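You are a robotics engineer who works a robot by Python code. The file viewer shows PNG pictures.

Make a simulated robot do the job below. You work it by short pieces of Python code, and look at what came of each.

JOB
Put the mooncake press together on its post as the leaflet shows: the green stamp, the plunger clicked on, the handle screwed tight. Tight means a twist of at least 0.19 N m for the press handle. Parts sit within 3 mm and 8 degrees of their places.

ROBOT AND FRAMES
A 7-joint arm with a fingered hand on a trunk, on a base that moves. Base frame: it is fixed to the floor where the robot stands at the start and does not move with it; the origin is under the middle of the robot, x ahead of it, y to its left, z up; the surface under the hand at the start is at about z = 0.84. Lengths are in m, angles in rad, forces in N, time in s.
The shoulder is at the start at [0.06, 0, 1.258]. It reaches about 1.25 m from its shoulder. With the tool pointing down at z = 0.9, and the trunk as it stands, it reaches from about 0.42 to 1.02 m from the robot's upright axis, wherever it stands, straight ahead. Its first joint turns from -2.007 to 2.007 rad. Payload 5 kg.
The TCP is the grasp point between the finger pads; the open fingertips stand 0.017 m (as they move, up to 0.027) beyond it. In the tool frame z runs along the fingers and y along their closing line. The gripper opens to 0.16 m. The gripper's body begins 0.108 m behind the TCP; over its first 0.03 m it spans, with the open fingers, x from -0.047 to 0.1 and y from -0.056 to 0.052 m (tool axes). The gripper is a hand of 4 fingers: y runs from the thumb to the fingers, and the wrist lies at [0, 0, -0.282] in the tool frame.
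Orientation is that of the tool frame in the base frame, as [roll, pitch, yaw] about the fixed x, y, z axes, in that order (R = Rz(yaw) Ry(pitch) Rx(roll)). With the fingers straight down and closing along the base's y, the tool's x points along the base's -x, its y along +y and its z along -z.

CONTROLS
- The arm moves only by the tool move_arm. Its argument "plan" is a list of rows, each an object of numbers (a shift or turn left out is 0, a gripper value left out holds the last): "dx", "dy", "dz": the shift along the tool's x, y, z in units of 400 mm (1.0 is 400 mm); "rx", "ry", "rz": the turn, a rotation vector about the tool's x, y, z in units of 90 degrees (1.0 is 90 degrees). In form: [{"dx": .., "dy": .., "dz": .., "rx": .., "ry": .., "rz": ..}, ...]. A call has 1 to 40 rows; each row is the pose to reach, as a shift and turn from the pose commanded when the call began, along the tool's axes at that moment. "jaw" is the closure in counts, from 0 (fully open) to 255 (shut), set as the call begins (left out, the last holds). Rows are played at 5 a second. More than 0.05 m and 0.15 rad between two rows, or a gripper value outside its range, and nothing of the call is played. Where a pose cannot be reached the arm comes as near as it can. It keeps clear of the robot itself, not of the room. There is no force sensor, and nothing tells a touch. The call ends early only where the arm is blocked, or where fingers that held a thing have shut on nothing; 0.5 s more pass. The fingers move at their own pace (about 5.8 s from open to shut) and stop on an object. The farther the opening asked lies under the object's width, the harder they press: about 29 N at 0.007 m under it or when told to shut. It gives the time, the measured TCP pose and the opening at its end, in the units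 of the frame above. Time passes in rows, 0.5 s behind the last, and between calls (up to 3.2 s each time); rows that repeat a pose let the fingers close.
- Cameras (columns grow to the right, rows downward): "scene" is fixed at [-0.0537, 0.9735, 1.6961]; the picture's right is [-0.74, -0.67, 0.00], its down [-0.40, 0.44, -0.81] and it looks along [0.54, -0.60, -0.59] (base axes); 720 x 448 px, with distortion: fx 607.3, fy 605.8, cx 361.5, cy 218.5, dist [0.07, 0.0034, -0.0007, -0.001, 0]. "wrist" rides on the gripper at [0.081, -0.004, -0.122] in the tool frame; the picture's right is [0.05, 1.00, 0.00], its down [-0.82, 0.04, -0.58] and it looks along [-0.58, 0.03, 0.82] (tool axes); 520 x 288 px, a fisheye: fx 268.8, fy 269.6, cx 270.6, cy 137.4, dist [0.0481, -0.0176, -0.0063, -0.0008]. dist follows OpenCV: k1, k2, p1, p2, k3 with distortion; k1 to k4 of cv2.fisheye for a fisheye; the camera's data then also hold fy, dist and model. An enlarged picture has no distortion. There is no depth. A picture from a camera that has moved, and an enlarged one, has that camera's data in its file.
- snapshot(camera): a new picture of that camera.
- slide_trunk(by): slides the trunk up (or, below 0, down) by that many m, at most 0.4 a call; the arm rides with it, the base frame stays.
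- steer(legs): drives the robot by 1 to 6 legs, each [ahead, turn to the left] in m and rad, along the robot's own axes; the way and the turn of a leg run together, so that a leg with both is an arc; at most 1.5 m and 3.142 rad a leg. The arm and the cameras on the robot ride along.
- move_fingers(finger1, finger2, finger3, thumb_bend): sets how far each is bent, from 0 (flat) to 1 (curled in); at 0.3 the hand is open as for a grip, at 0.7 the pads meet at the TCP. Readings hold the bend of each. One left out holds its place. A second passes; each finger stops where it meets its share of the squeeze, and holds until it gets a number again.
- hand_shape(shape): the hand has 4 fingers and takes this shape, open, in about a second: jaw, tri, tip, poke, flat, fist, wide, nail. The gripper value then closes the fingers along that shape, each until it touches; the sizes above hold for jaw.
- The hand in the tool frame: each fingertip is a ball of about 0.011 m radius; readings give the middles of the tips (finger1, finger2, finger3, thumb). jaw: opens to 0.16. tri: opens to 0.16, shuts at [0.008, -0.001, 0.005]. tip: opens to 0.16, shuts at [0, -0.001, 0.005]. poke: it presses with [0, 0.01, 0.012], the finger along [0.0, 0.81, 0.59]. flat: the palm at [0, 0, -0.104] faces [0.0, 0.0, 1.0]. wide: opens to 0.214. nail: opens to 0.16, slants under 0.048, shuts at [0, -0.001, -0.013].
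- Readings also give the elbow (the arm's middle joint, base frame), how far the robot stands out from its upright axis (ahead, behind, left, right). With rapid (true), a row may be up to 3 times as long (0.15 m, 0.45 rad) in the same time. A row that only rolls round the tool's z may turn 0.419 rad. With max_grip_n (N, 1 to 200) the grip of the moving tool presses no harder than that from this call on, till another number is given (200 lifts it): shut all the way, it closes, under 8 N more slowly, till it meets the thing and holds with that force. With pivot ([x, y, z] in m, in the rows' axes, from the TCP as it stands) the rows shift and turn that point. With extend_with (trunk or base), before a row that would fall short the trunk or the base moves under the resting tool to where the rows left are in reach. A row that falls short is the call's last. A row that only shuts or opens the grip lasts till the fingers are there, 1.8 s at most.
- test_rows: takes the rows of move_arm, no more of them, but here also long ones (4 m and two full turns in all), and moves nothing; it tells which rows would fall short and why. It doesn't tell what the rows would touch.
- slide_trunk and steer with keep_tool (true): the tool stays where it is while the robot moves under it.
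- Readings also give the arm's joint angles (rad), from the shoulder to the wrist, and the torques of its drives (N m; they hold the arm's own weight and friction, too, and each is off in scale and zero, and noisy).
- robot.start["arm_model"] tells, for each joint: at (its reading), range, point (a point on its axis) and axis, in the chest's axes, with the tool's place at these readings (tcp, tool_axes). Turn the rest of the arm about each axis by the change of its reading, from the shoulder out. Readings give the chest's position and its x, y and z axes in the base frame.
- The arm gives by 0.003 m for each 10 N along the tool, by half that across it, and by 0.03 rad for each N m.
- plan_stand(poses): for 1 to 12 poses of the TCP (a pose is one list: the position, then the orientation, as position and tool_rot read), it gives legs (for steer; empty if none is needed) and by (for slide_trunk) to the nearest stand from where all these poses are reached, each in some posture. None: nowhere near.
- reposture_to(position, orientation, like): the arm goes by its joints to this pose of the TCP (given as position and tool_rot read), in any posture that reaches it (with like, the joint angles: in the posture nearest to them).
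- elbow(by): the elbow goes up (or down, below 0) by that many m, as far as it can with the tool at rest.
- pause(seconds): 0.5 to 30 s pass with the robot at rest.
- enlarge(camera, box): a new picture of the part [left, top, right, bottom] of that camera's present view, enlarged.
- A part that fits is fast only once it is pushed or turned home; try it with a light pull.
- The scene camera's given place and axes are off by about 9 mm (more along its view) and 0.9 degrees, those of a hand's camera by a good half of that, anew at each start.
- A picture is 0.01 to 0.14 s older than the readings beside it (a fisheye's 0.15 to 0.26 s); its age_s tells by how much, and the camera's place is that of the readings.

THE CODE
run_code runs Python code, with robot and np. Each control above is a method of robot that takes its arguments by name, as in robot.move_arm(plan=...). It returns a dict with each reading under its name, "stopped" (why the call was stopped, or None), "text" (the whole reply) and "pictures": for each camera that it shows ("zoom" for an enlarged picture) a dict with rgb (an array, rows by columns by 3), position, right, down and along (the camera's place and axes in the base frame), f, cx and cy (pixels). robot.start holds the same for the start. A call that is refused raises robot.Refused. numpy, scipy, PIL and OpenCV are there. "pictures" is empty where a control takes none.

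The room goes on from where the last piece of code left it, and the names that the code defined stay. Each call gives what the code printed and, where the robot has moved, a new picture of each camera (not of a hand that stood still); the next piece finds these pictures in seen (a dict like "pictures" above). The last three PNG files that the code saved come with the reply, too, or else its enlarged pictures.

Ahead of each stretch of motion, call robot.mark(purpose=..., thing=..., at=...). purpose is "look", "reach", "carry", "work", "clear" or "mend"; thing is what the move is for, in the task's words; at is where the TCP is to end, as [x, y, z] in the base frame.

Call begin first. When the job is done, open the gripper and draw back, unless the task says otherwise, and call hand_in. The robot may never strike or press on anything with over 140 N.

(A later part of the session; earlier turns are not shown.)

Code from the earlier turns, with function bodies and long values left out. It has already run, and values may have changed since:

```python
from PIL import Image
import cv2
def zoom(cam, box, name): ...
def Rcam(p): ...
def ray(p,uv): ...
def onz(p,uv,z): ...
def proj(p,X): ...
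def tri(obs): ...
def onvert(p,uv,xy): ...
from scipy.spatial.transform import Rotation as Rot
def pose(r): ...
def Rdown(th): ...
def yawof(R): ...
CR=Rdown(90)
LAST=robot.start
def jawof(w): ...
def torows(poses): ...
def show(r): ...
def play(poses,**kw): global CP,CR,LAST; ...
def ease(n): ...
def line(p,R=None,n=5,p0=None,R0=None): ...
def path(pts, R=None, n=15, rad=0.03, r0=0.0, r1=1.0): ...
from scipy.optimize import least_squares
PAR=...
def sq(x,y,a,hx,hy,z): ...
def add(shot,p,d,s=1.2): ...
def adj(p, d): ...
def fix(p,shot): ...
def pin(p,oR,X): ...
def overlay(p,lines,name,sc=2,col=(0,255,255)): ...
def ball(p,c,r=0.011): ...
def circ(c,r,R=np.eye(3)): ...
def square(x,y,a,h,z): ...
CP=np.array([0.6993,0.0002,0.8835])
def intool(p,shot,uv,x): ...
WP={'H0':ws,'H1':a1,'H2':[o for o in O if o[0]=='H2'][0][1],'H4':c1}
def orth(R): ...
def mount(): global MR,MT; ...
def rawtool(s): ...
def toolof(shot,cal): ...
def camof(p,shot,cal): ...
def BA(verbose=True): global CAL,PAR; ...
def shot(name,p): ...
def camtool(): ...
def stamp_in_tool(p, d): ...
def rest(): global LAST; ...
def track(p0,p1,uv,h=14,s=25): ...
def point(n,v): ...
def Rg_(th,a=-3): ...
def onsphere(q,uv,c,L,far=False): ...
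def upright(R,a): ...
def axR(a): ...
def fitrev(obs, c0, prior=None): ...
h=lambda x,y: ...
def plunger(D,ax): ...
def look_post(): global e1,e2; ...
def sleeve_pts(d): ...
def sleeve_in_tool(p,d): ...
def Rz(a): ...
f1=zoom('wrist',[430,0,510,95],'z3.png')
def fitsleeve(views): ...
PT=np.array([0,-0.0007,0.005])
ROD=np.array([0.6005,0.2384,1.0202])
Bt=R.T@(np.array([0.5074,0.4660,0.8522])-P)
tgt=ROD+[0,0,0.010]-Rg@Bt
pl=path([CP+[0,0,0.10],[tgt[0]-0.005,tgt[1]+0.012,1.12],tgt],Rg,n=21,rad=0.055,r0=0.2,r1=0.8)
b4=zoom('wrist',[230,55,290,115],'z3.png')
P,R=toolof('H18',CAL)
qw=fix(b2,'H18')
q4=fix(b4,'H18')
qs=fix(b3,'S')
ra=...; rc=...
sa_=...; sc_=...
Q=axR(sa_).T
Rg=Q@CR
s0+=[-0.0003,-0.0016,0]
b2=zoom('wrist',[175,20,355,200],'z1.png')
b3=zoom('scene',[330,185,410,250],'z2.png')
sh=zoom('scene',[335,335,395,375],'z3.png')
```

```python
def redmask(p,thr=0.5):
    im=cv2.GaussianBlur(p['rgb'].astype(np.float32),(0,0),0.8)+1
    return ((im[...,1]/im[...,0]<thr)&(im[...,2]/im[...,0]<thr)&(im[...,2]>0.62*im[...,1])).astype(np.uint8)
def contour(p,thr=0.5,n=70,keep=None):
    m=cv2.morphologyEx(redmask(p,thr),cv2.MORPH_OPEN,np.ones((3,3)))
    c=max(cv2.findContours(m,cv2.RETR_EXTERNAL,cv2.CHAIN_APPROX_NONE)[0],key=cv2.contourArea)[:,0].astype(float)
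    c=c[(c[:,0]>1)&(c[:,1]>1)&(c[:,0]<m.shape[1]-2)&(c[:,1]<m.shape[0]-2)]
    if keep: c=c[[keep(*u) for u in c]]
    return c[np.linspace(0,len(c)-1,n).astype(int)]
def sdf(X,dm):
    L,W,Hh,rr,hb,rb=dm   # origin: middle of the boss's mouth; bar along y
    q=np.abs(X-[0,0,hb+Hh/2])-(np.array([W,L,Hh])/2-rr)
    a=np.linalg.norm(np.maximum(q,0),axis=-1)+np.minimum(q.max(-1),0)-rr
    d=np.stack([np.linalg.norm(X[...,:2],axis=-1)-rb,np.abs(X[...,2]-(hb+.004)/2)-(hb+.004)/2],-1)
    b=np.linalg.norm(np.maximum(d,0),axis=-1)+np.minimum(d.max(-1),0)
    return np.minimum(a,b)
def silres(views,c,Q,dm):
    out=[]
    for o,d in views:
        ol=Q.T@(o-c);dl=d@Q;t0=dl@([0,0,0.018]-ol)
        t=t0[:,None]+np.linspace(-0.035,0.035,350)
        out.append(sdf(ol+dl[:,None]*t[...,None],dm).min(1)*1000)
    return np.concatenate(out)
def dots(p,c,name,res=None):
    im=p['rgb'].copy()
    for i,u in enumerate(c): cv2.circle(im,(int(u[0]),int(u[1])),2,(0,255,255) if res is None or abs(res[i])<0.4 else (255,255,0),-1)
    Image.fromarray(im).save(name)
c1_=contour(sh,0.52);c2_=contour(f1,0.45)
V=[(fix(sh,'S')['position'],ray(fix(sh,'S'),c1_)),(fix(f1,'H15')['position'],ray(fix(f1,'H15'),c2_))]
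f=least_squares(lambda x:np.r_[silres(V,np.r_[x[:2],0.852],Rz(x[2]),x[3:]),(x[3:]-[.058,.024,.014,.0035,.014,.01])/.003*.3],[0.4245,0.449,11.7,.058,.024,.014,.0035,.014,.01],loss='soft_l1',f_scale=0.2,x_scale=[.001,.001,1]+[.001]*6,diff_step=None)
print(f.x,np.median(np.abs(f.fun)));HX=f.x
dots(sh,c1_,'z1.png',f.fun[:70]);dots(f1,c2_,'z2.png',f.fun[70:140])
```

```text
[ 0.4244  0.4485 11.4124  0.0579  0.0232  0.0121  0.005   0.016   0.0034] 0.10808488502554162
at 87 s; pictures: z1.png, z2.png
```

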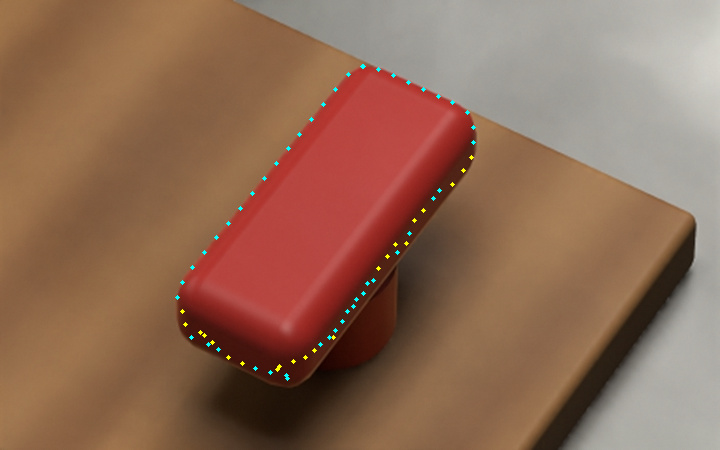

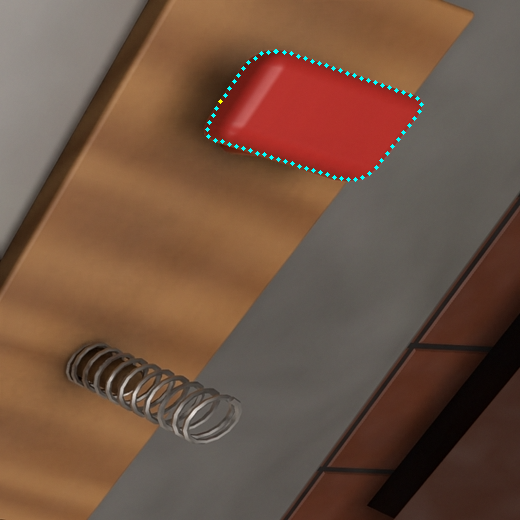

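```python
def redmask(p,thr=0.5):
    im=cv2.GaussianBlur(p['rgb'].astype(np.float32),(0,0),0.8)+1
    return ((im[...,1]/im[...,0]<thr)&(im[...,2]/im[...,0]<thr)).astype(np.uint8)
c1_=contour(sh,0.52);c2_=contour(f1,0.45)
V=[(fix(sh,'S')['position'],ray(fix(sh,'S'),c1_)),(fix(f1,'H15')['position'],ray(fix(f1,'H15'),c2_))]
f=least_squares(lambda x:np.r_[silres(V,np.r_[x[:2],0.852],Rz(x[2]),x[3:]),(x[3:]-[.058,.024,.014,.0035,.014,.01])/.003*.3],[0.4245,0.449,11.7,.058,.024,.014,.0035,.014,.01],loss='soft_l1',f_scale=0.2,x_scale=[.001,.001,1]+[.001]*6)
print(f.x,np.median(np.abs(f.fun)));HX=f.x
assert np.linalg.norm(HX[:2]-[0.4244,0.4485])<0.002
Rg=Rg_(90+HX[2],-1.5); g=np.r_[HX[:2],0.8732]-Rg@PT-[0.0004,0.0006,0]
robot.mark(purpose='clear',thing='spring',at=[CP[0],CP[1],1.05])
r=play([(CP,CR)]*2,jaw=jawof(0.076),max_grip_n=30)
robot.mark(purpose='reach',thing='handle',at=g.tolist())
r=play(path([[CP[0],CP[1],1.065],[g[0],g[1],0.99],g],Rg,n=19,rad=0.04,r0=0.15,r1=0.75)+[(g,Rg)])
b2=zoom('wrist',[160,20,370,200],'z1.png')
b3=zoom('scene',[315,315,415,385],'z2.png')
st=zoom('scene',[320,185,420,270],'z3.png')
```

```text
[ 0.4242  0.4488 11.5177  0.0569  0.0231  0.0137  0.0043  0.0144  0.0042] 0.09152312847343115
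t 88.9 stopped None pos [0.5997 0.2378 0.9898] err mm [-0.7106  0.3821  0.5944] yaw 93.15 rot err [ 0.005  -0.0032  0.0022] w 0.0748
   q [-0.11, 0.623, 0.354, 2.021, -0.333, 0.531, -0.937] tau [1.12, -48.78, 3.71, -6.92, 0.25, 0.07, -0.03]
   tips [[0.0301, 0.1237, -0.0145], [0.0001, 0.0477, 0.0054], [-0.0298, 0.1243, -0.0154], [0.0005, -0.0498, 0.0033]] chest [0.0005, -0.0001, 1.257]
t 93.1 stopped None pos [0.4233 0.449  0.8785] err mm [-0.4196  0.2895  0.2834] yaw 101.49 rot err [ 0.0024  0.0005 -0.0004] w 0.0749
   q [-0.674, 0.799, 0.25, 2.032, -0.473, 0.344, -0.476] tau [0.16, -53.98, 3.46, -4.42, 0.0, -0.08, -0.04]
   tips [[0.0301, 0.1237, -0.0145], [0.0001, 0.0477, 0.0054], [-0.0298, 0.1243, -0.0154], [0.0005, -0.0498, 0.0033]] chest [0.0006, 0.0001, 1.257]
at 93 s; pictures: scene, wrist, z1.png, z2.png, z3.png
```

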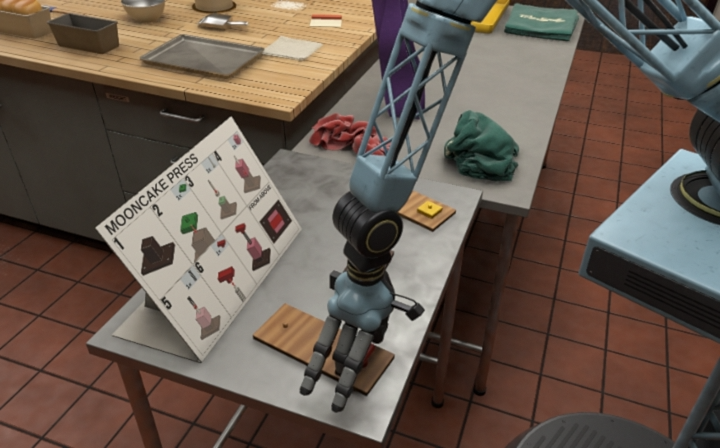

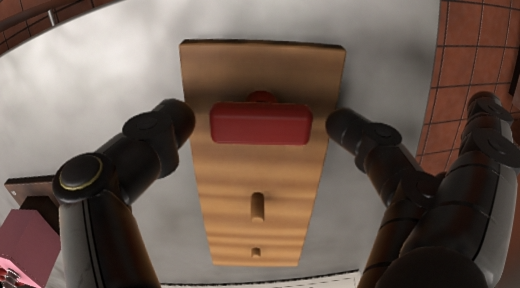

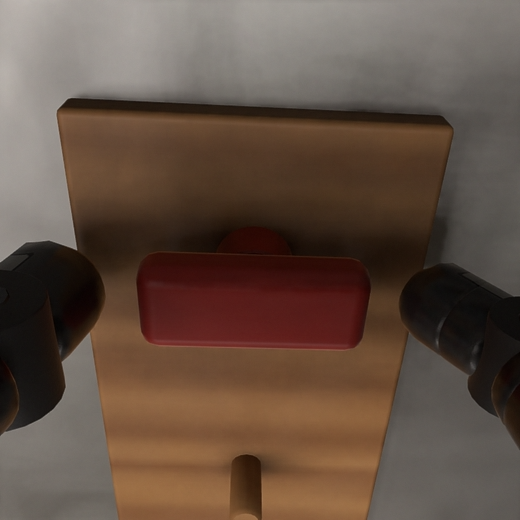

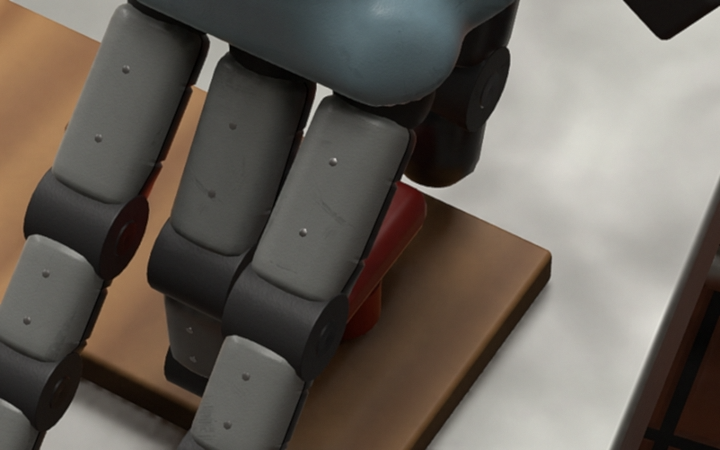

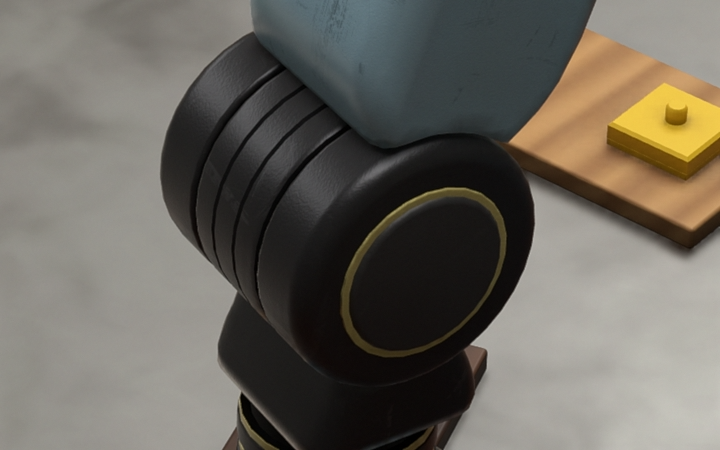

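```python
shot('H19',b2); p2=zoom('wrist',[230,180,290,265],'z2.png')
BA(False)
c1m=np.vstack([contour(sh,0.52,40,keep=lambda x,y:(y<300 and x+0.8*y<560 and y<(560-x)/1.1+60) or y<120),[(179,322),(190,343),(230,365),(270,383),(290,387),(310,377),(350,327),(420,244),(468,185),(476,155),(398,290),(397,315),(388,344),(368,363),(340,370)]])
c3m=np.array([(137,285),(138,305),(141,330),(146,340),(158,346),(200,347),(260,348),(320,349.5),(345,349),(358,343),(365,322),(370,292),(368,270),(360,261),(345,257.5),(310,256.5),(200,253),(162,252.5),(148,256),(140,266),(255,226),(232,232),(279,234),(219,248),(291,250)],float)
qs=fix(sh,'S');q2=fix(f1,'H15');q3=fix(b2,'H19')
V=[(qs['position'],ray(qs,c1m)),(q2['position'],ray(q2,c2_[::3])),(q3['position'],ray(q3,c3m))]
def rf(x):
    VV=V[:2]+[(V[2][0]+x[9:],V[2][1])]
    return np.r_[silres(VV,np.r_[x[:2],0.852],Rz(x[2]),x[3:9]),(x[3:9]-[.058,.024,.014,.0035,.014,.01])/.003*.2,x[9:]/0.001*0.2]
f=least_squares(rf,[0.4245,0.449,11.7,.058,.024,.014,.0035,.014,.01,0,0,0],loss='soft_l1',f_scale=0.2,x_scale=[.001,.001,1]+[.001]*9)
print(f.x,np.round(f.fun,1));HX=f.x;DM=HX[3:9]
P,R=toolof('H19',CAL);P=P+HX[9:]
d=R.T@(np.r_[HX[:2],0.852+DM[4]+DM[2]/2]-P)-[0,-0.0003,0.0047];print('bar - pinch',d,'yaw',yawof(R)-90)
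dots(sh,c1m,'z1.png',f.fun[:len(c1m)])
pp=np.array([0.6005,0.2384,1.045])
for ths in ([150,200,100,0,-100,-125],[150,215,100,0,-100,-145],[150,230,100,0,-100,-160]):
    print(ths,robot.test_rows(plan=torows([(pp,Rdown(t)) for t in ths]))['text'])
```

```text
[ 0.4241  0.4488 11.5105  0.0571  0.0231  0.0142  0.0046  0.0141  0.0111 -0.0003 -0.0002 -0.0008] [ 0.1 -0.1  0.   0.  -0.  -0.   0.1  0.   0.  -0.  -0.   0.1  0.   0.   0.1  0.1  0.   0.1 -0.   0.1  0.1  0.   0.   0.1  0.1 -0.1  0.   0.2  0.
 -0.  -0.   0.1  0.1  0.   0.  -0.   0.1  0.1 -0.1  0.1 -0.1  0.   0.3  0.1  0.1  0.4 -3.9  1.3  1.7  0.7  0.2  0.2  0.4  0.6  0.3 -0.2 -0.5 -0.3
 -0.3 -0.3 -0.1 -0.1 -1.2 -1.4  0.  -0.  -0.1  0.1  0.1 -0.2 -0.2 -0.2 -0.5 -0.4 -0.4 -0.3 -0.2 -0.2 -0.2  0.   0.2  0.1 -0.   0.1  0.1 -0.   0.
 -0.2 -0.3 -0.  -0.   0.3  0.   0.   0.   0.1 -0.1 -0.2  0.1  0.  -0.   0.  -0.4 -0.  -0.1 -0.1  0.   0.1  0.   0.1 -0.1 -0.  -0.2]
bar - pinch [-0.001  -0.0003 -0.0003] yaw 11.466393370972611
[150, 200, 100, 0, -100, -125] would fall short: row 5 (row 5: joint 7 at its end (1 is at the shoulder); short by 0.0 m and 0.052 rad; another posture of the arm reaches the last pose; with extend_with the robot looks for a place from which the rows are in reach)
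fingertips at the last pose, as now bent (base frame): [[0.554, 0.12, 1.06], [0.573, 0.199, 1.039], [0.504, 0.153, 1.06], [0.629, 0.279, 1.042]]
[150, 215, 100, 0, -100, -145] every row is in reach
fingertips at the last pose, as now bent (base frame): [[0.516, 0.143, 1.06], [0.561, 0.211, 1.039], [0.481, 0.191, 1.06], [0.641, 0.267, 1.042]]
[150, 230, 100, 0, -100, -160] would fall short: row 5 (row 5: joint 7 at its end (1 is at the shoulder); short by 0.0 m and 0.052 rad; another posture of the arm reaches the last pose; with extend_with the robot looks for a place from which the rows are in reach)
fingertips at the last pose, as now bent (base frame): [[0.494, 0.168, 1.06], [0.555, 0.222, 1.039], [0.472, 0.224, 1.06], [0.647, 0.256, 1.042]]
at 93 s; pictures: scene, wrist, z2.png, z1.png
```

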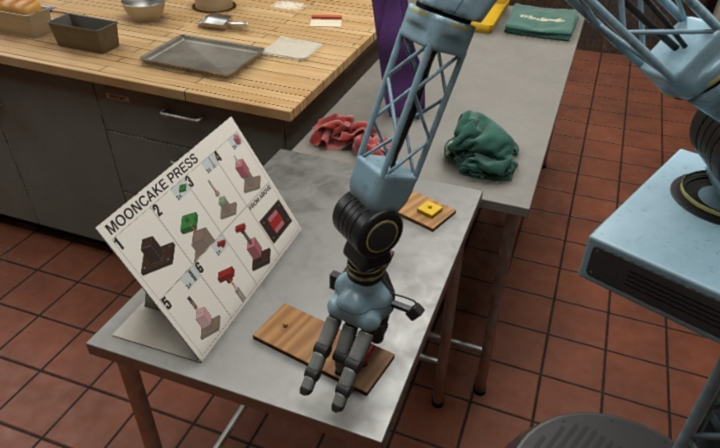

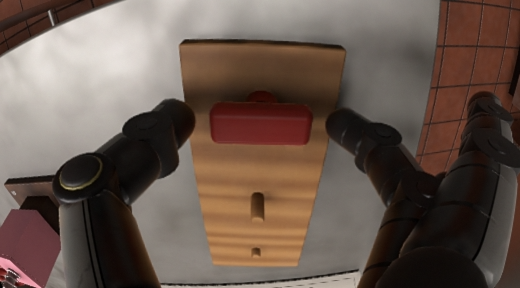

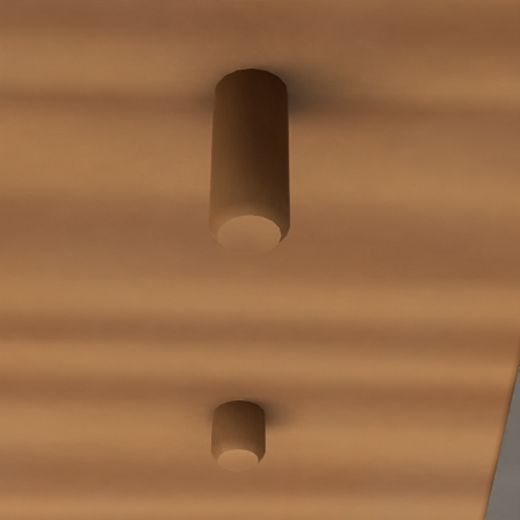

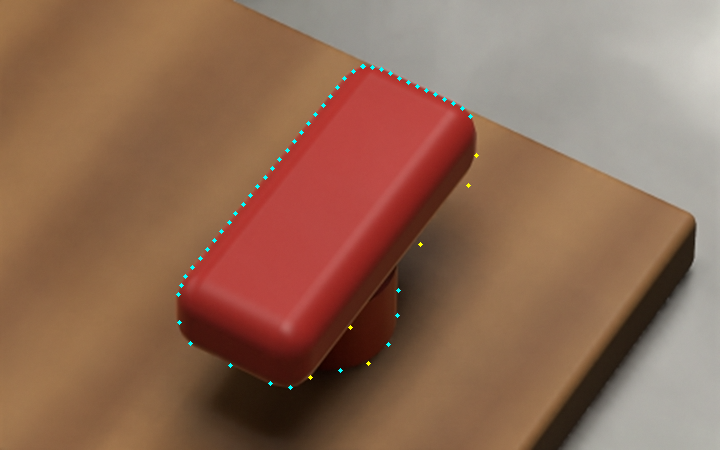

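```python
g=CP+CR@[-0.0009,0,0]
robot.mark(purpose='reach',thing='handle',at=g.tolist())
r=play([(g,CR)]*5,jaw=255,max_grip_n=25)
b2=zoom('wrist',[185,60,335,180],'z1.png')
b3=zoom('scene',[315,315,415,385],'z2.png')
```

```text
t 95.6 stopped None pos [0.4239 0.4484 0.8788] err mm [-0.7015 -0.4902  0.5834] yaw 101.49 rot err [ 0.0014  0.0003 -0.0004] w 0.0524
   q [-0.672, 0.799, 0.248, 2.032, -0.475, 0.344, -0.476] tau [0.95, -53.95, 3.72, -4.4, -0.01, 0.0, -0.15]
   tips [[0.0304, 0.0981, 0.0034], [-0.0001, 0.0352, 0.0054], [-0.0297, 0.099, 0.003], [0.0003, -0.0397, 0.0032]] chest [0.0005, 0.0001, 1.257]
at 96 s; pictures: scene, wrist, z1.png, z2.png
```

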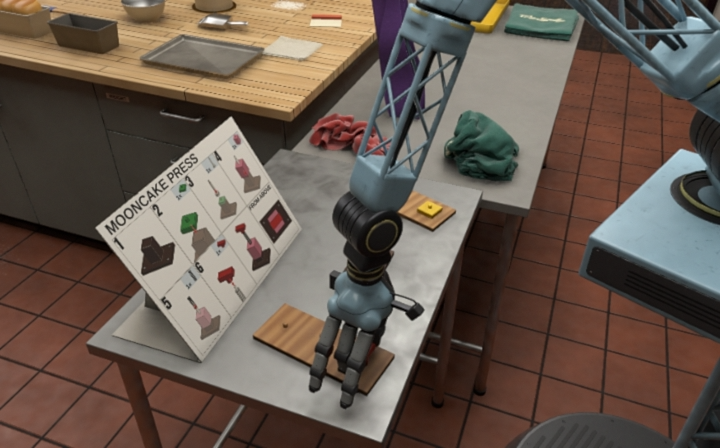

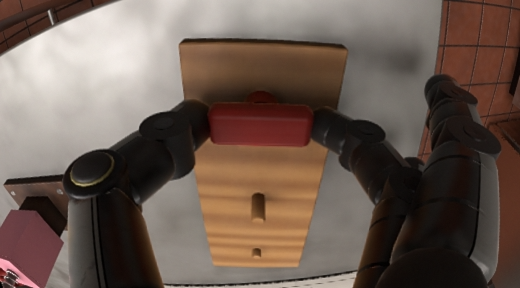

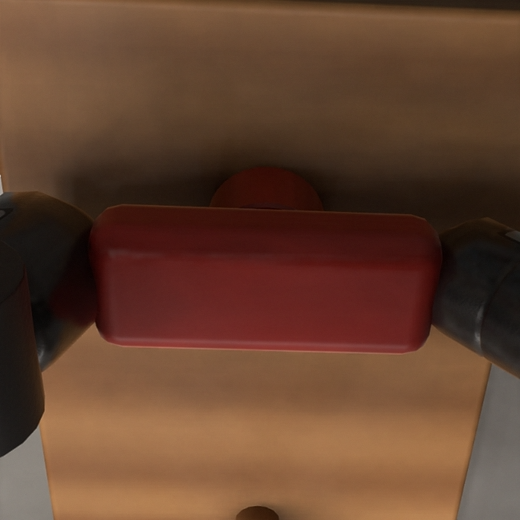

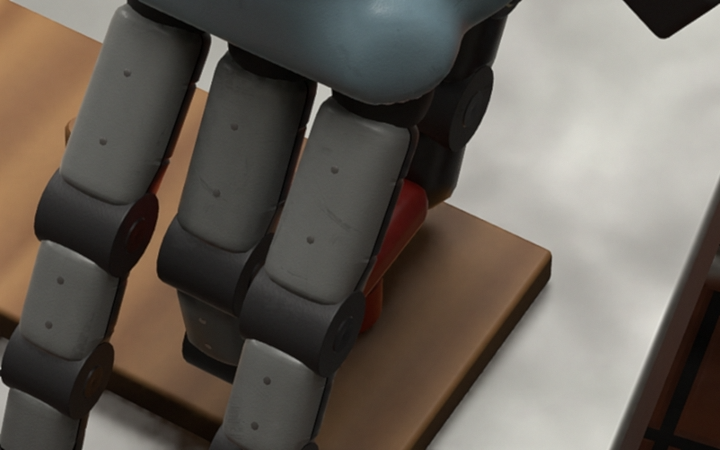

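```python
G20=b2
Mt=np.array([0,-0.0017,0.0262])
Rg=Rg_(201.5,-1.5);tgt=ROD+[0,0,0.012]-Rg@Mt
robot.mark(purpose='carry',thing='handle',at=[tgt[0],tgt[1],1.04])
r=play(path([CP+[0,0,0.13],[tgt[0]-0.01,tgt[1]+0.012,1.095],tgt],Rg,n=26,rad=0.07,r0=0.1,r1=0.9)+[(tgt,Rg)])
b2=zoom('wrist',[175,0,350,170],'z1.png')
b3=zoom('scene',[335,170,405,225],'z2.png')
b4=zoom('wrist',[185,60,335,180],'z3.png')
```

```text
t 101.4 stopped None pos [0.5998 0.2379 1.0593] err mm [ 0.2431 -0.1285  0.8645] yaw -158.53 rot err [-0.005  -0.0037 -0.0004] w 0.0521
   q [0.257, 0.682, 0.878, 1.974, -0.705, 0.85, -2.498] tau [0.58, -45.27, 8.01, -7.49, 0.11, 0.34, -0.14]
   tips [[0.0302, 0.0968, 0.0042], [-0.0001, 0.0352, 0.0054], [-0.0304, 0.0943, 0.0054], [0.0003, -0.0397, 0.0032]] chest [0.0006, -0.0002, 1.257]
at 101 s; pictures: scene, wrist, z1.png, z2.png, z3.png
```

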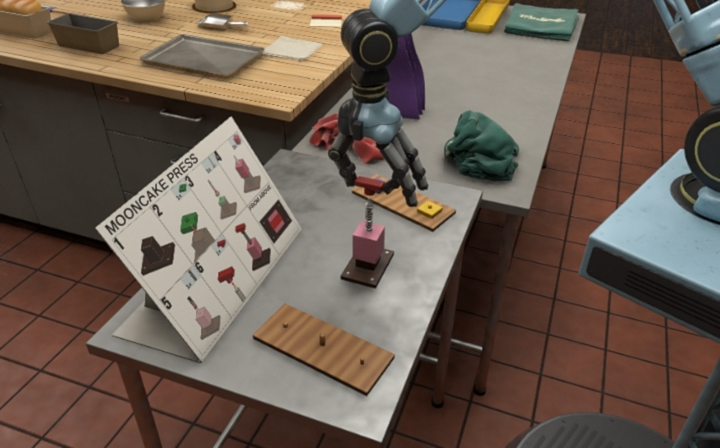

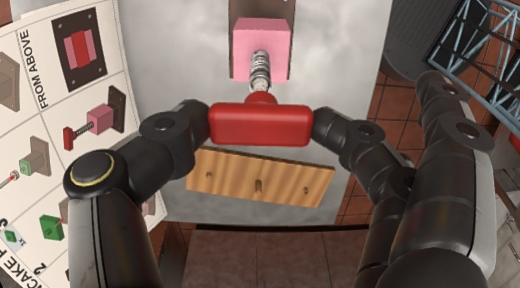

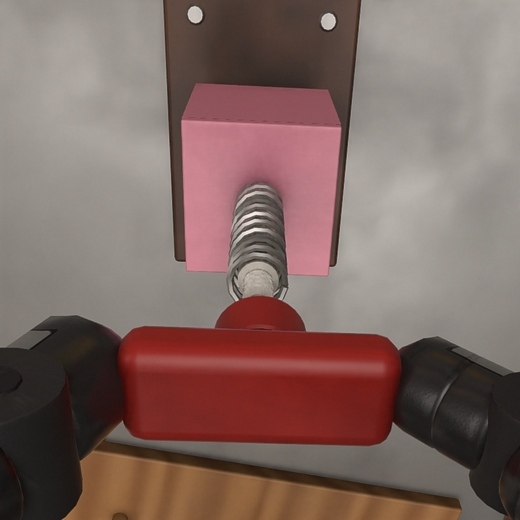

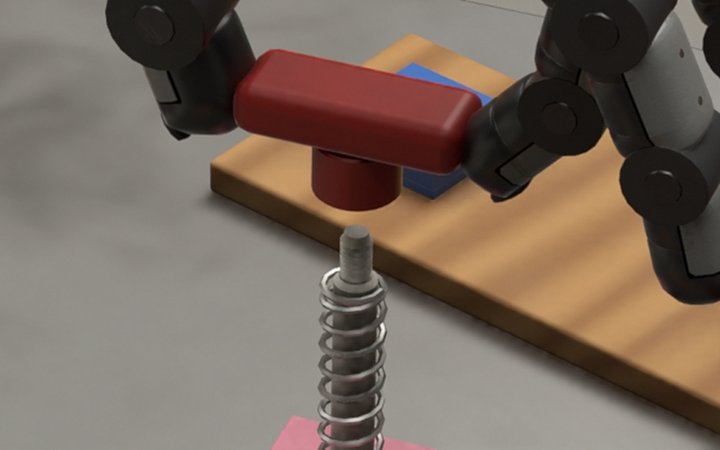

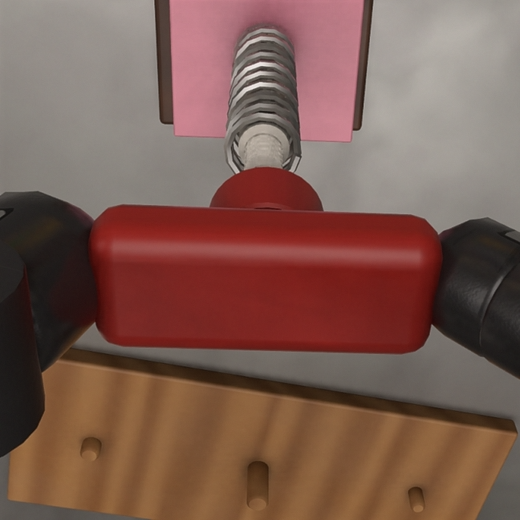

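```python
shot('H21',b2); add('H21',b2,dict(sc_pm=(195,14.5),sc_mm=(328.5,21.5)));add('H21',b4,dict(pin=(89,454)),1.5);add('H19',p2,dict(pin=(238,461)),2)
b5=zoom('wrist',[230,55,290,115],'z3.png')
b6=zoom('wrist',[215,0,305,90],'z3.png')
for n,X in dict(u1=(0.6346,0.223,0.9384),u2=(0.5864,0.2041,0.9384),u3=(0.5672,0.2524,0.9384),u4=(0.6161,0.2719,0.9384)).items(): PAR.update({n+'.x':X[0],n+'.y':X[1],n+'.z':X[2]})
st=zoom('scene',[325,200,415,272],'z2.png')
Image.fromarray(b5['rgb']).save('z1.png')
```

```text
at 101 s; pictures: z3.png, z2.png, z1.png
```

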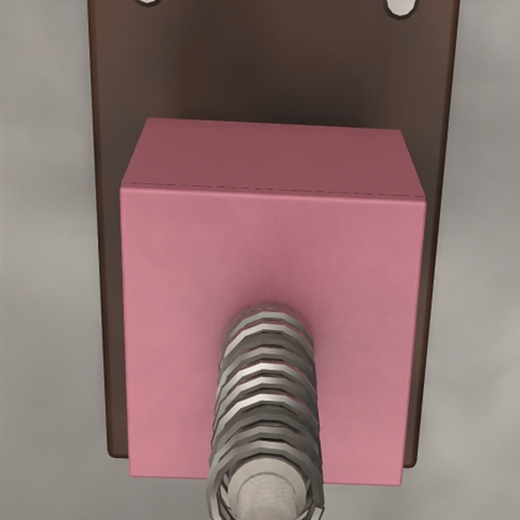

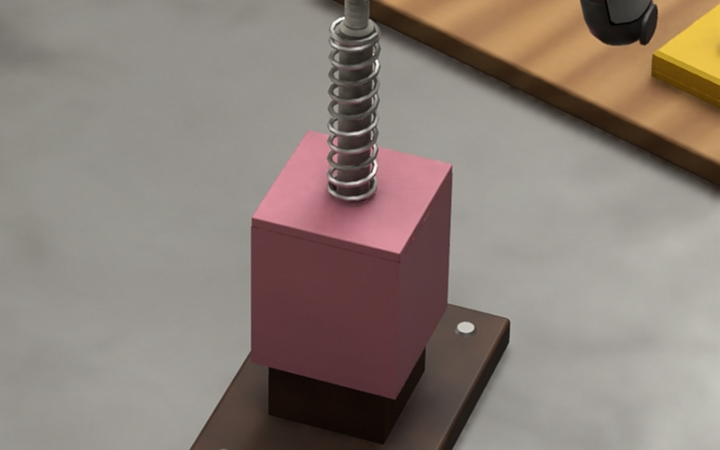

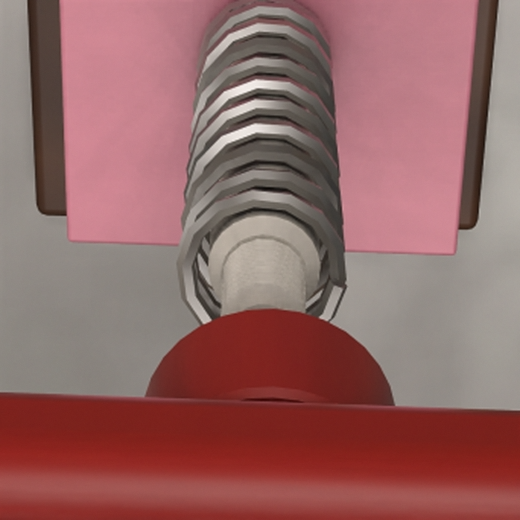

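```python
add('H21',b6,dict(u1=(120,188),u2=(427,201),u3=(401,486),u4=(129,477)),1.5);add('S',st,dict(u1=(309,131),u2=(453,165),u3=(401,254),u4=(251,218.5)),1.5)
BA()
P,R=toolof('H21',CAL);q4=fix(b4,'H21');q5=fix(b5,'H21');qs=fix(b3,'S')
rc,ra=fitrev([('p',qs,(357,232),0),('e',qs,(340.5,255),.004),('e',qs,(372.5,255),.004),('e',qs,(331,430),.0055),('e',qs,(374,430),.0055),('c',q5,(209,260),-.015,.0055),('c',q5,(320.5,262),-.015,.0055),('c',q5,(266,212),-.015,.0055),('e',q5,(222,290),.004),('e',q5,(305.5,290),.004)],ROD,prior=0.005)
print('rod',rc,ra)
cw=contour(b4,0.45,70,keep=lambda x,y:110<x<420 and y>160)
cs=np.array([(313,175),(312,185),(401,180),(400,190),(356,211),(330,204),(382,206),(273,49.5),(320,58),(380,70),(440,82),(460,86),(262,138),(290,144.5),(420,171),(440,173),(234,105),(481,105)],float)
V=[(q4['position'],ray(q4,cw)),(qs['position'],ray(qs,cs)),(q5['position'],ray(q5,[(270,309),(148,392),(393,400),(190,333),(352,338)]))]
f=least_squares(lambda x:np.r_[silres(V,x[:3],Rot.from_rotvec(x[3:6]).as_matrix()@Rz(111.5),x[6:]),(x[6:]-DM)/.0005*.2],np.r_[ROD+[0,0,0.012],0,0,0,DM],loss='soft_l1',f_scale=0.2,x_scale=[.001]*3+[.02]*3+[.001]*6)
print(f.x,np.round(f.fun,1));hm=f.x[:3];hQ=Rot.from_rotvec(f.x[3:6]).as_matrix();DM2=f.x[6:]
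print('mouth-rod',hm-rc,'axis',hQ[:,2],'in tool',R.T@(hm-P),R.T@hQ[:,2],'tool-cmd',P-CP)
dots(b4,cw,'z1.png',f.fun[:70]);dots(b3,cs,'z2.png',f.fun[70:])
```

```text
rms 0.6144322186858243
px=0.6013(0.0004)  py=0.2378(0.0004)  pa=21.6619(0.0967)  ph=0.0210(0.0001)  pzt=0.9098(0.0006)  pzb=0.8521(0.0007)  sa=0.0270(0.0001)  sb=0.0471(0.0001)  sz=0.8530(0.0006)  gx=0.7013(0.0005)  gy=-0.0006(0.0004)  ga=2.8500(0.1590)  bx=0.7813(0.0006)  by=0.0032(0.0005)  ba=2.7685(0.1732)  yx=0.6206(0.0006)  yy=-0.0045(0.0006)  gh=0.0220(0.0000)  gze=0.8620(0.0006)  gzb=0.8517(0.0006)  gzk=0.8704(0.0006)  kx=0.9998(0.0007)  ky=0.1859(0.0006)  ka=46.0120(0.1889)  kh=0.0259(0.0001)  kzt=0.9013(0.0008)  tz=0.8397(0.0009)  lx=0.5904(0.0006)  ly=0.4835(0.0005)  lzd=0.8655(0.0008)  lzt=0.9501(0.0008)  nx=0.6012(0.0004)  ny=0.2383(0.0004)  na=21.3117(0.1653)  nz=0.9103(0.0006)  spt.x=0.5077(0.0006)  spt.y=0.4657(0.0005)  spt.z=0.9156(0.0009)  pin.x=0.5911(0.0008)  pin.y=0.4823(0.0005)  pin.z=0.8596(0.0009)  u1.x=0.6342(0.0005)  u1.y=0.2232(0.0005)  u1.z=0.9395(0.0008)  u2.x=0.5859(0.0005)  u2.y=0.2039(0.0005)  u2.z=0.9395(0.0008)  u3.x=0.5668(0.0005)  u3.y=0.2522(0.0005)  u3.z=0.9398(0.0008)  u4.x=0.6152(0.0005)  u4.y=0.2716(0.0005)  u4.z=0.9395(0.0008)
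S [-0.0044  0.0013 -0.0159 -0.0008  0.0005 -0.0116] [0.0018 0.0019 0.0018 0.0014 0.0013 0.0013]
W [ 0.0047  0.0013 -0.0004  0.      0.0019  0.001 ] [0.0004 0.0005 0.0006 0.0013 0.0013 0.0012]
H0 [ 0.0007  0.0007 -0.0001 -0.0003 -0.0005  0.0005] 
H1 [ 0.0009  0.0009  0.0016  0.0016 -0.0004  0.0001] 
H2 [ 0.0004 -0.0012  0.0011 -0.0002 -0.0007 -0.0001] 
H4 [-0.0008 -0.0007 -0.001  -0.0003  0.0009 -0.0007] 
H5 [ 0.0014  0.0001  0.0024  0.0002 -0.0015 -0.    ] 
H6 [-0.0005  0.0001 -0.0007  0.0001  0.0002 -0.    ] 
H7 [-0.0008  0.0012 -0.0026 -0.0003  0.0022  0.0006] 
H8 [-0.0007 -0.0007 -0.0005 -0.     -0.0002 -0.0008] 
H9 [ 0.0001 -0.0002  0.0003  0.0004 -0.0001 -0.0009] 
H10 [-0.0007 -0.0008 -0.0023  0.0001 -0.0017  0.0001] 
H11 [ 0.0002  0.0004  0.0001 -0.0002 -0.0002 -0.0002] 
H13 [ 0.0002  0.0001  0.0008  0.0001 -0.0011  0.001 ] 
H14 [ 0.0002 -0.0001  0.     -0.0003 -0.0002 -0.0004] 
H15 [-0.0005 -0.0001  0.0001 -0.0008  0.0011 -0.0002] 
H16 [ 0.0002 -0.0001  0.0002 -0.0006  0.0004 -0.0001] 
H17 [ 0.0009 -0.0002  0.0007 -0.0001 -0.0002 -0.0002] 
H18 [-0.0009  0.0005 -0.0002  0.0009  0.0016  0.0001] 
H19 [-0.0002 -0.0001 -0.0004 -0.0001  0.0005 -0.0001] 
H21 [-0.0003  0.      0.0001  0.0008  0.0001  0.0003] 
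big H2 kg [ 0.0648 -2.4134]
big H5 kb [-0.2751  2.4146]
tips [-0.1833  0.7948  0.7256  0.0333  0.1873 -0.7762  0.838  -0.5233  0.4975  0.0445 -0.5111 -0.9789  0.5959  0.1329 -1.4974 -1.5578]
res [ 0.03  0.01 -0.06 -0.11 -0.08 -0.13 -0.05  0.08  0.03  0.02  0.01 -0.03 -0.03]
rod [0.6009 0.2371 1.0202] [-0.0009 -0.001   1.    ]
[ 0.6001  0.238   1.0343 -0.0331  0.0049  0.0086  0.0574  0.0226  0.0146  0.0046  0.0147  0.0102] [ 0.  -0.   0.  -0.   0.  -0.5 -1.8 -2.5 -0.9 -0.  -0.1  0.  -0.   0.1  0.  -0.   0.1  0.  -0.1 -0.1  0.1  0.1  0.  -0.   0.1  0.  -0.   0.1  0.
 -0.  -0.1  0.1  0.  -0.  -0.1  0.  -0.  -0.1 -0.1  0.  -0.  -0.1  0.  -0.  -0.1 -0.1  0.  -0.  -0.1  0.1  0.  -0.1 -0.1 -0.  -0.1  0.  -0.  -0.1
  0.  -0.  -1.6 -1.5 -0.4  0.1  0.1 -0.   0.1 -0.  -0.1 -0.   0.8  1.1  0.2  0.   0.1 -0.1 -0.1  0.1  0.1  0.1  0.  -0.  -0.   0.2  0.2 -0.2  0.1
 -0.1  0.1  0.4  0.7  0.1  0.3  0.1 -0.2  0.2  0.   0.2 -0.4]
mouth-rod [-0.0009  0.0009  0.0141] axis [0.0048 0.0331 0.9994] in tool [-0.0001 -0.0014  0.0249] [-0.0243  0.0072 -0.9997] tool-cmd [-0.0003 -0.0003  0.0008]
at 101 s; pictures: z1.png, z2.png
```

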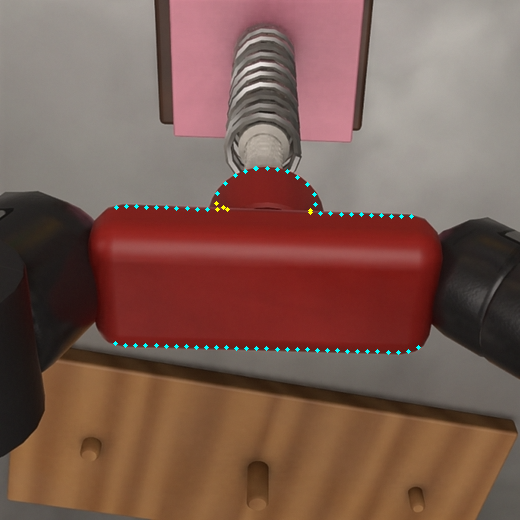

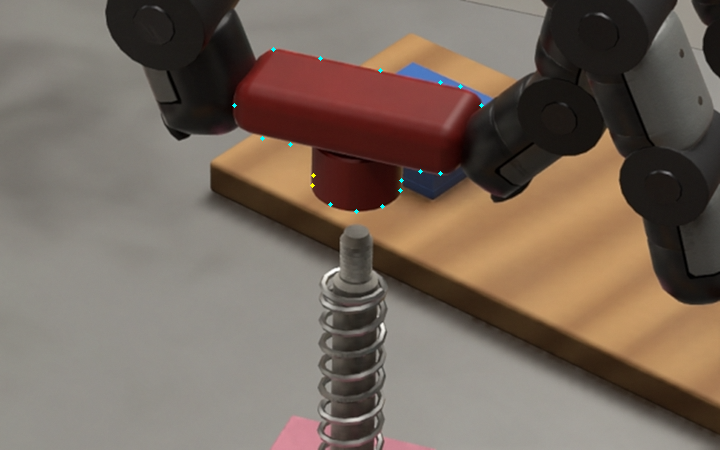

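```python
c1k=np.array([u for u in c1m if tuple(u) not in [(350,327),(420,244),(468,185),(476,155)]])
V0=[(fix(sh,'S')['position'],ray(fix(sh,'S'),c1k)),(fix(f1,'H15')['position'],ray(fix(f1,'H15'),c2_[::4])),(fix(WP['H19'],'H19')['position'],ray(fix(WP['H19'],'H19'),c3m))]
ok=np.abs(f.fun[:70])<0.3
V1=[(V[0][0],V[0][1][ok])]+V[1:]
def rf(x):
    dm=x[6:12]
    return np.r_[silres(V1,x[:3],Rot.from_rotvec(x[3:6]).as_matrix()@Rz(111.5),dm),silres(V0[:2]+[(V0[2][0]+x[15:18],V0[2][1])],np.r_[x[12:14],0.8518],Rz(x[14]),dm),x[15:18]/0.0007*0.2,x[3:5]/0.015*0.2]
f2=least_squares(rf,np.r_[f.x,HX[:3],0,0,0],loss='soft_l1',f_scale=0.2,x_scale=[.001]*3+[.02]*3+[.001]*8+[1]+[.001]*3)
print(f2.x,np.sqrt(np.mean(f2.fun**2)));hm=f2.x[:3];hQ=Rot.from_rotvec(f2.x[3:6]).as_matrix();DM=f2.x[6:12]
print('mouth-rod',hm-rc,'axis',hQ[:,2],'in tool',R.T@(hm-P),R.T@hQ[:,2])
```

```text
[ 0.6     0.2383  1.0349 -0.0193  0.0095  0.0081  0.0573  0.023   0.0143  0.0047  0.0143  0.0108  0.4244  0.4489 11.5533  0.0003 -0.0001 -0.0007] 0.21278052725016888
mouth-rod [-0.0009  0.0012  0.0147] axis [0.0095 0.0194 0.9998] in tool [-0.0004 -0.0015  0.0243] [-0.0098  0.0079 -0.9999]
at 101 s; pictures: none, as the robot has not moved
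```

```python
Mt=R.T@(hm-P)
Rg=Rdown(201.5); Q=Rg@CR.T
h0=CP+(rc-(P+Q@(hm-P)))   # command with the mouth at the rod's top
print(h0,h0-CP)
robot.mark(purpose='carry',thing='handle',at=(h0-[0,0,0.004]).tolist())
r=play(path([h0+[0,0,0.006],h0-[0,0,0.004]],Rg,n=7,rad=0.003,r1=0.4))
def look_h():
    global b3,b4
    b3=zoom('scene',[335,170,405,225],'z2.png');b4=zoom('wrist',[185,60,335,180],'z1.png')
look_h()
```

```text
[0.5999 0.2366 1.0437] [ 0.0003 -0.0014 -0.0147]
t 103.2 stopped None pos [0.5997 0.2368 1.0391] err mm [-0.1774  0.1972 -0.5861] yaw -158.47 rot err [0.0039 0.0009 0.0005] w 0.0521
   q [0.25, 0.696, 0.852, 2.0, -0.742, 0.787, -2.471] tau [-0.49, -46.25, 8.44, -7.16, 0.15, 0.46, -0.06]
   tips [[0.0302, 0.0968, 0.0042], [-0.0001, 0.0352, 0.0054], [-0.0304, 0.0943, 0.0054], [0.0003, -0.0397, 0.0032]] chest [0.0006, -0.0002, 1.257]
at 103 s; pictures: scene, wrist, z2.png, z1.png
```

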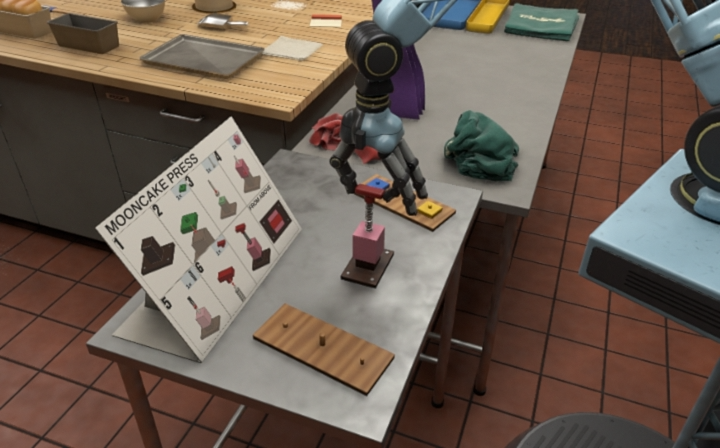

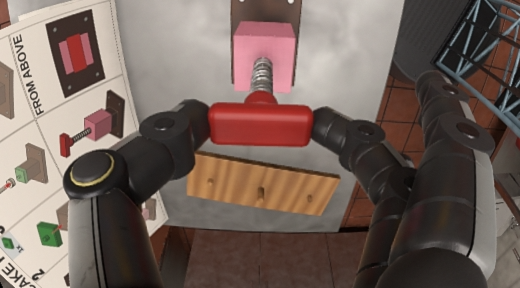

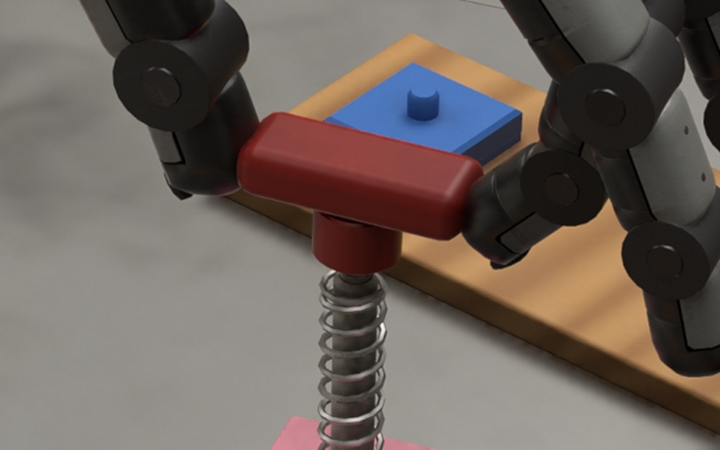

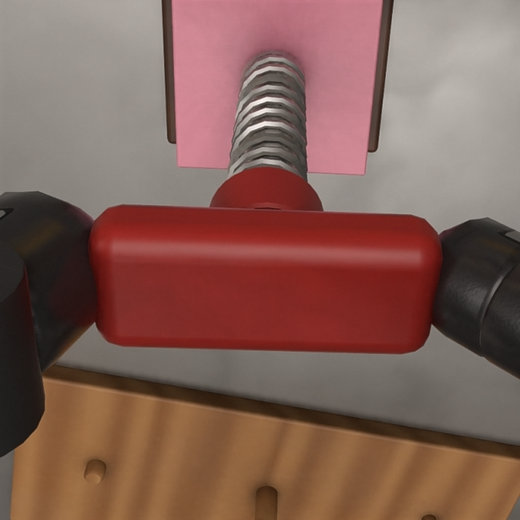

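```python
free=b3
r=play(line(h0-[0,0,0.011],n=4))
if r['position'][2]-CP[2]<0.0015: r=play(line(h0-[0,0,0.0145],n=3))
look_h()
def mouth_z(p,uv):
    q=fix(p,'S');u=q['position'][:2]-rc[:2];u/=np.linalg.norm(u);return onvert(q,uv,rc[:2]+u*0.0108)[2]
def bossbottom(p):
    m=redmask(p,0.6);col=m[150:330,350:364].mean(1)>0.5;return 150+np.where(col)[0].max()+0.5
for p in (free,b3): v=bossbottom(p);print(v,mouth_z(p,(356,v)))
```

```text
t 104.2 stopped None pos [0.6006 0.2382 1.0347] err mm [0.7226 1.5972 2.0139] yaw -158.47 rot err [0.003  0.0005 0.0005] w 0.0524
   q [0.243, 0.702, 0.846, 2.0, -0.749, 0.782, -2.466] tau [-0.13, -41.17, 6.95, -4.43, 0.24, 0.33, -0.19]
   tips [[0.0302, 0.0968, 0.0042], [-0.0002, 0.0358, 0.0042], [-0.0304, 0.0943, 0.0054], [0.0003, -0.0397, 0.0032]] chest [0.0003, -0.0003, 1.2572]
274.5 1.0150844291148524
287.5 1.0112308470599491
at 104 s; pictures: scene, wrist, z2.png, z1.png
```

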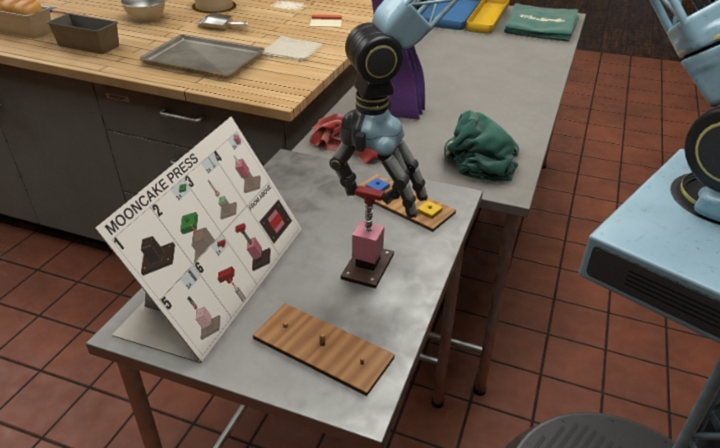

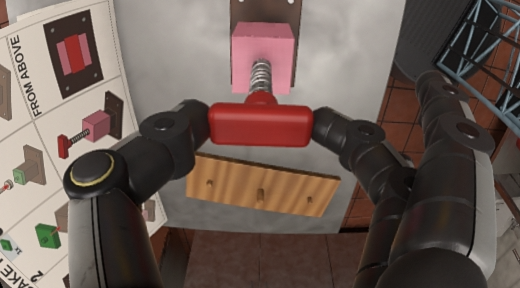

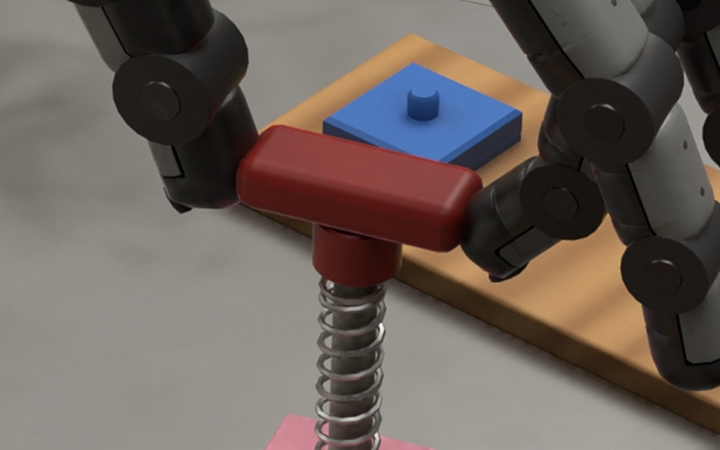

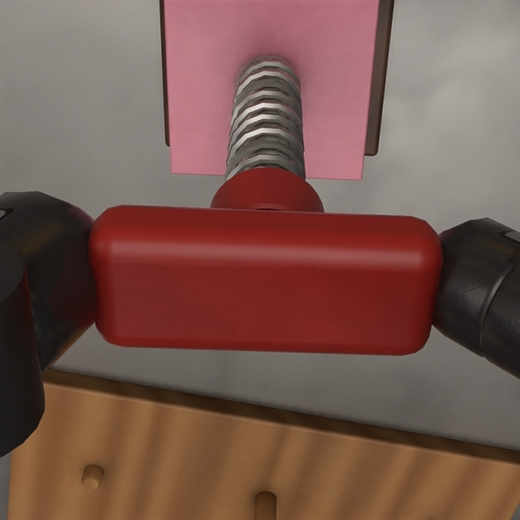

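```python
st2=zoom('scene',[325,200,415,272],'z3.png')
for uv in [(309,131),(453,165),(401,254),(251,218.5),(396,399),(251,361)]: print(track(st,st2,uv,h=10,s=12)-uv)
AX=np.array([-0.0003,-0.0015,0.0]); A0=(CP+CR@AX)[:2]; TH=201.5; print(A0)
def screw_rows(th1,z1,n,ramp=2,Axy=None):
    w=np.ones(n)
    for i in range(min(ramp,n//2)): w[i]=w[-1-i]=(i+1)/(ramp+1)
    s=np.cumsum(w)/w.sum();rows=[];Axy=A0 if Axy is None else Axy
    for u in s:
        t=TH+(th1-TH)*u;R=Rdown(t);p=np.r_[Axy,CP[2]+(z1-CP[2])*u]-R@AX
        d=CR.T@(p-CP)/0.4;rows.append(dict(dx=float(d[0]),dy=float(d[1]),dz=float(d[2]),rz=float((TH-t)/90)))
    return rows,p,R
def screw(th1,z1,n,ramp=2,hold=0,**kw):
    global CP,CR,TH,LAST
    rows,p,R=screw_rows(th1,z1,n,ramp)
    r=robot.move_arm(plan=rows+[rows[-1]]*hold,**kw);CP,CR,TH,LAST=p,R,th1,r;show(r);return r
robot.mark(purpose='work',thing='handle',at=[A0[0],A0[1],1.029])
r=screw(TH-0,CP[2],1) if False else None
print(robot.test_rows(plan=screw_rows(TH-360,CP[2]-0.003,40)[0])['text'])
```

```text
[-3.1171 -2.0612]
[-3.0223 -0.6065]
[-2.9077 -0.1495]
[-2.9756 -1.6329]
[-5.0162 -0.9317]
[-4.9874  8.0249]
[0.6012 0.2374]
every row is in reach
fingertips at the last pose, as now bent (base frame): [[0.52, 0.173, 1.026], [0.566, 0.223, 1.025], [0.501, 0.23, 1.025], [0.636, 0.251, 1.026]]
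at 104 s; pictures: scene, wrist, z3.png
```

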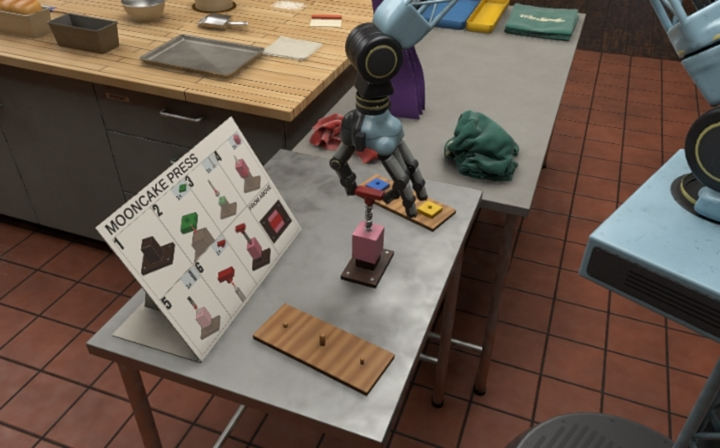

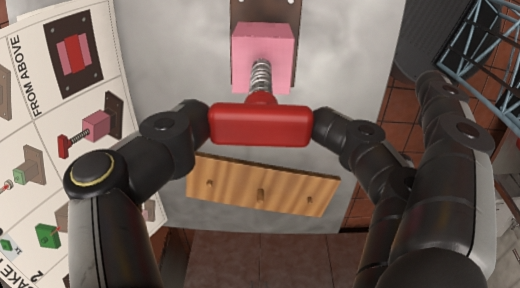

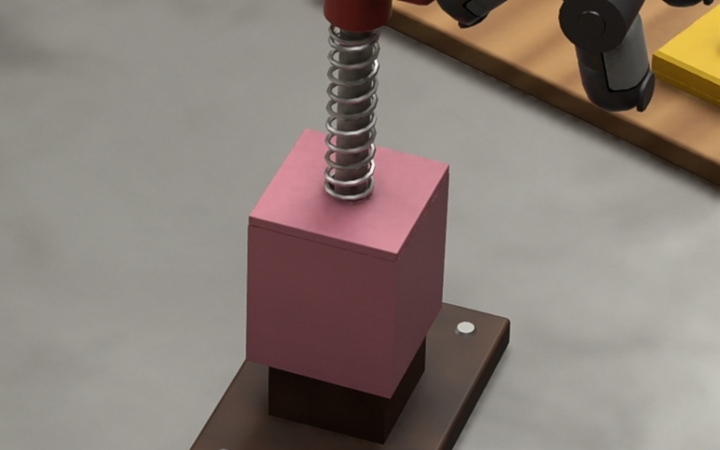

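```python
AX=np.array([-0.0003,-0.0013,0.0]); TILT=-0.5
def screw_rows(th1,z1,n,ramp=2,Axy=None):
    w=np.ones(n)
    for i in range(min(ramp,n//2)): w[i]=w[-1-i]=(i+1)/(ramp+1)
    s=np.cumsum(w)/w.sum();rows=[];Axy=A0 if Axy is None else Axy
    for u in s:
        t=TH+(th1-TH)*u;R=Rg_(t,TILT);p=np.r_[Axy,CP[2]+(z1-CP[2])*u]-R@AX
        rv=Rot.from_matrix(CR.T@R).as_rotvec();want=np.radians(TH-t)
        if abs(want)>1 and rv[2]*want<0: a=np.linalg.norm(rv);rv=rv/a*(a-2*np.pi)
        rv=rv/(np.pi/2);d=CR.T@(p-CP)/0.4
        rows.append(dict(dx=float(d[0]),dy=float(d[1]),dz=float(d[2]),rx=float(rv[0]),ry=float(rv[1]),rz=float(rv[2])))
    return rows,p,R
def state():
    global st2
    look_h();st2=zoom('scene',[325,200,415,272],'z3.png')
    print('sleeve px',[np.round(track(st,st2,uv,h=10,s=14)-uv,1) for uv in [(453,165),(401,254),(251,218.5),(396,399)]])
    try: v=bossbottom(b3);print('boss',v,mouth_z(b3,(356,v)))
    except Exception as e: print(e)
r=screw(81.5,CP[2]-0.0005,17)
state()
```

```text
t 107.8 stopped None pos [0.6011 0.2376 1.0343] err mm [ 0.0415 -1.1617  2.1026] yaw 81.83 rot err [ 0.0024 -0.0034  0.0058] w 0.0524
   q [-0.133, 0.55, 0.344, 2.002, -0.29, 0.628, -0.764] tau [-0.97, -42.64, 2.73, -7.1, 0.07, -0.19, 0.07]
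   tips [[0.0306, 0.0936, 0.003], [-0.0006, 0.0358, 0.0052], [-0.0304, 0.0943, 0.0054], [0.0003, -0.0397, 0.0032]] chest [0.0001, -0.0003, 1.257]
sleeve px [array([-1. ,  2.1]), array([-6.9,  1.6]), array([-4.6, -1.9]), array([-5.9,  1.6])]
boss 289.5 1.010636692364574
at 108 s; pictures: scene, wrist, z2.png, z1.png, z3.png
```

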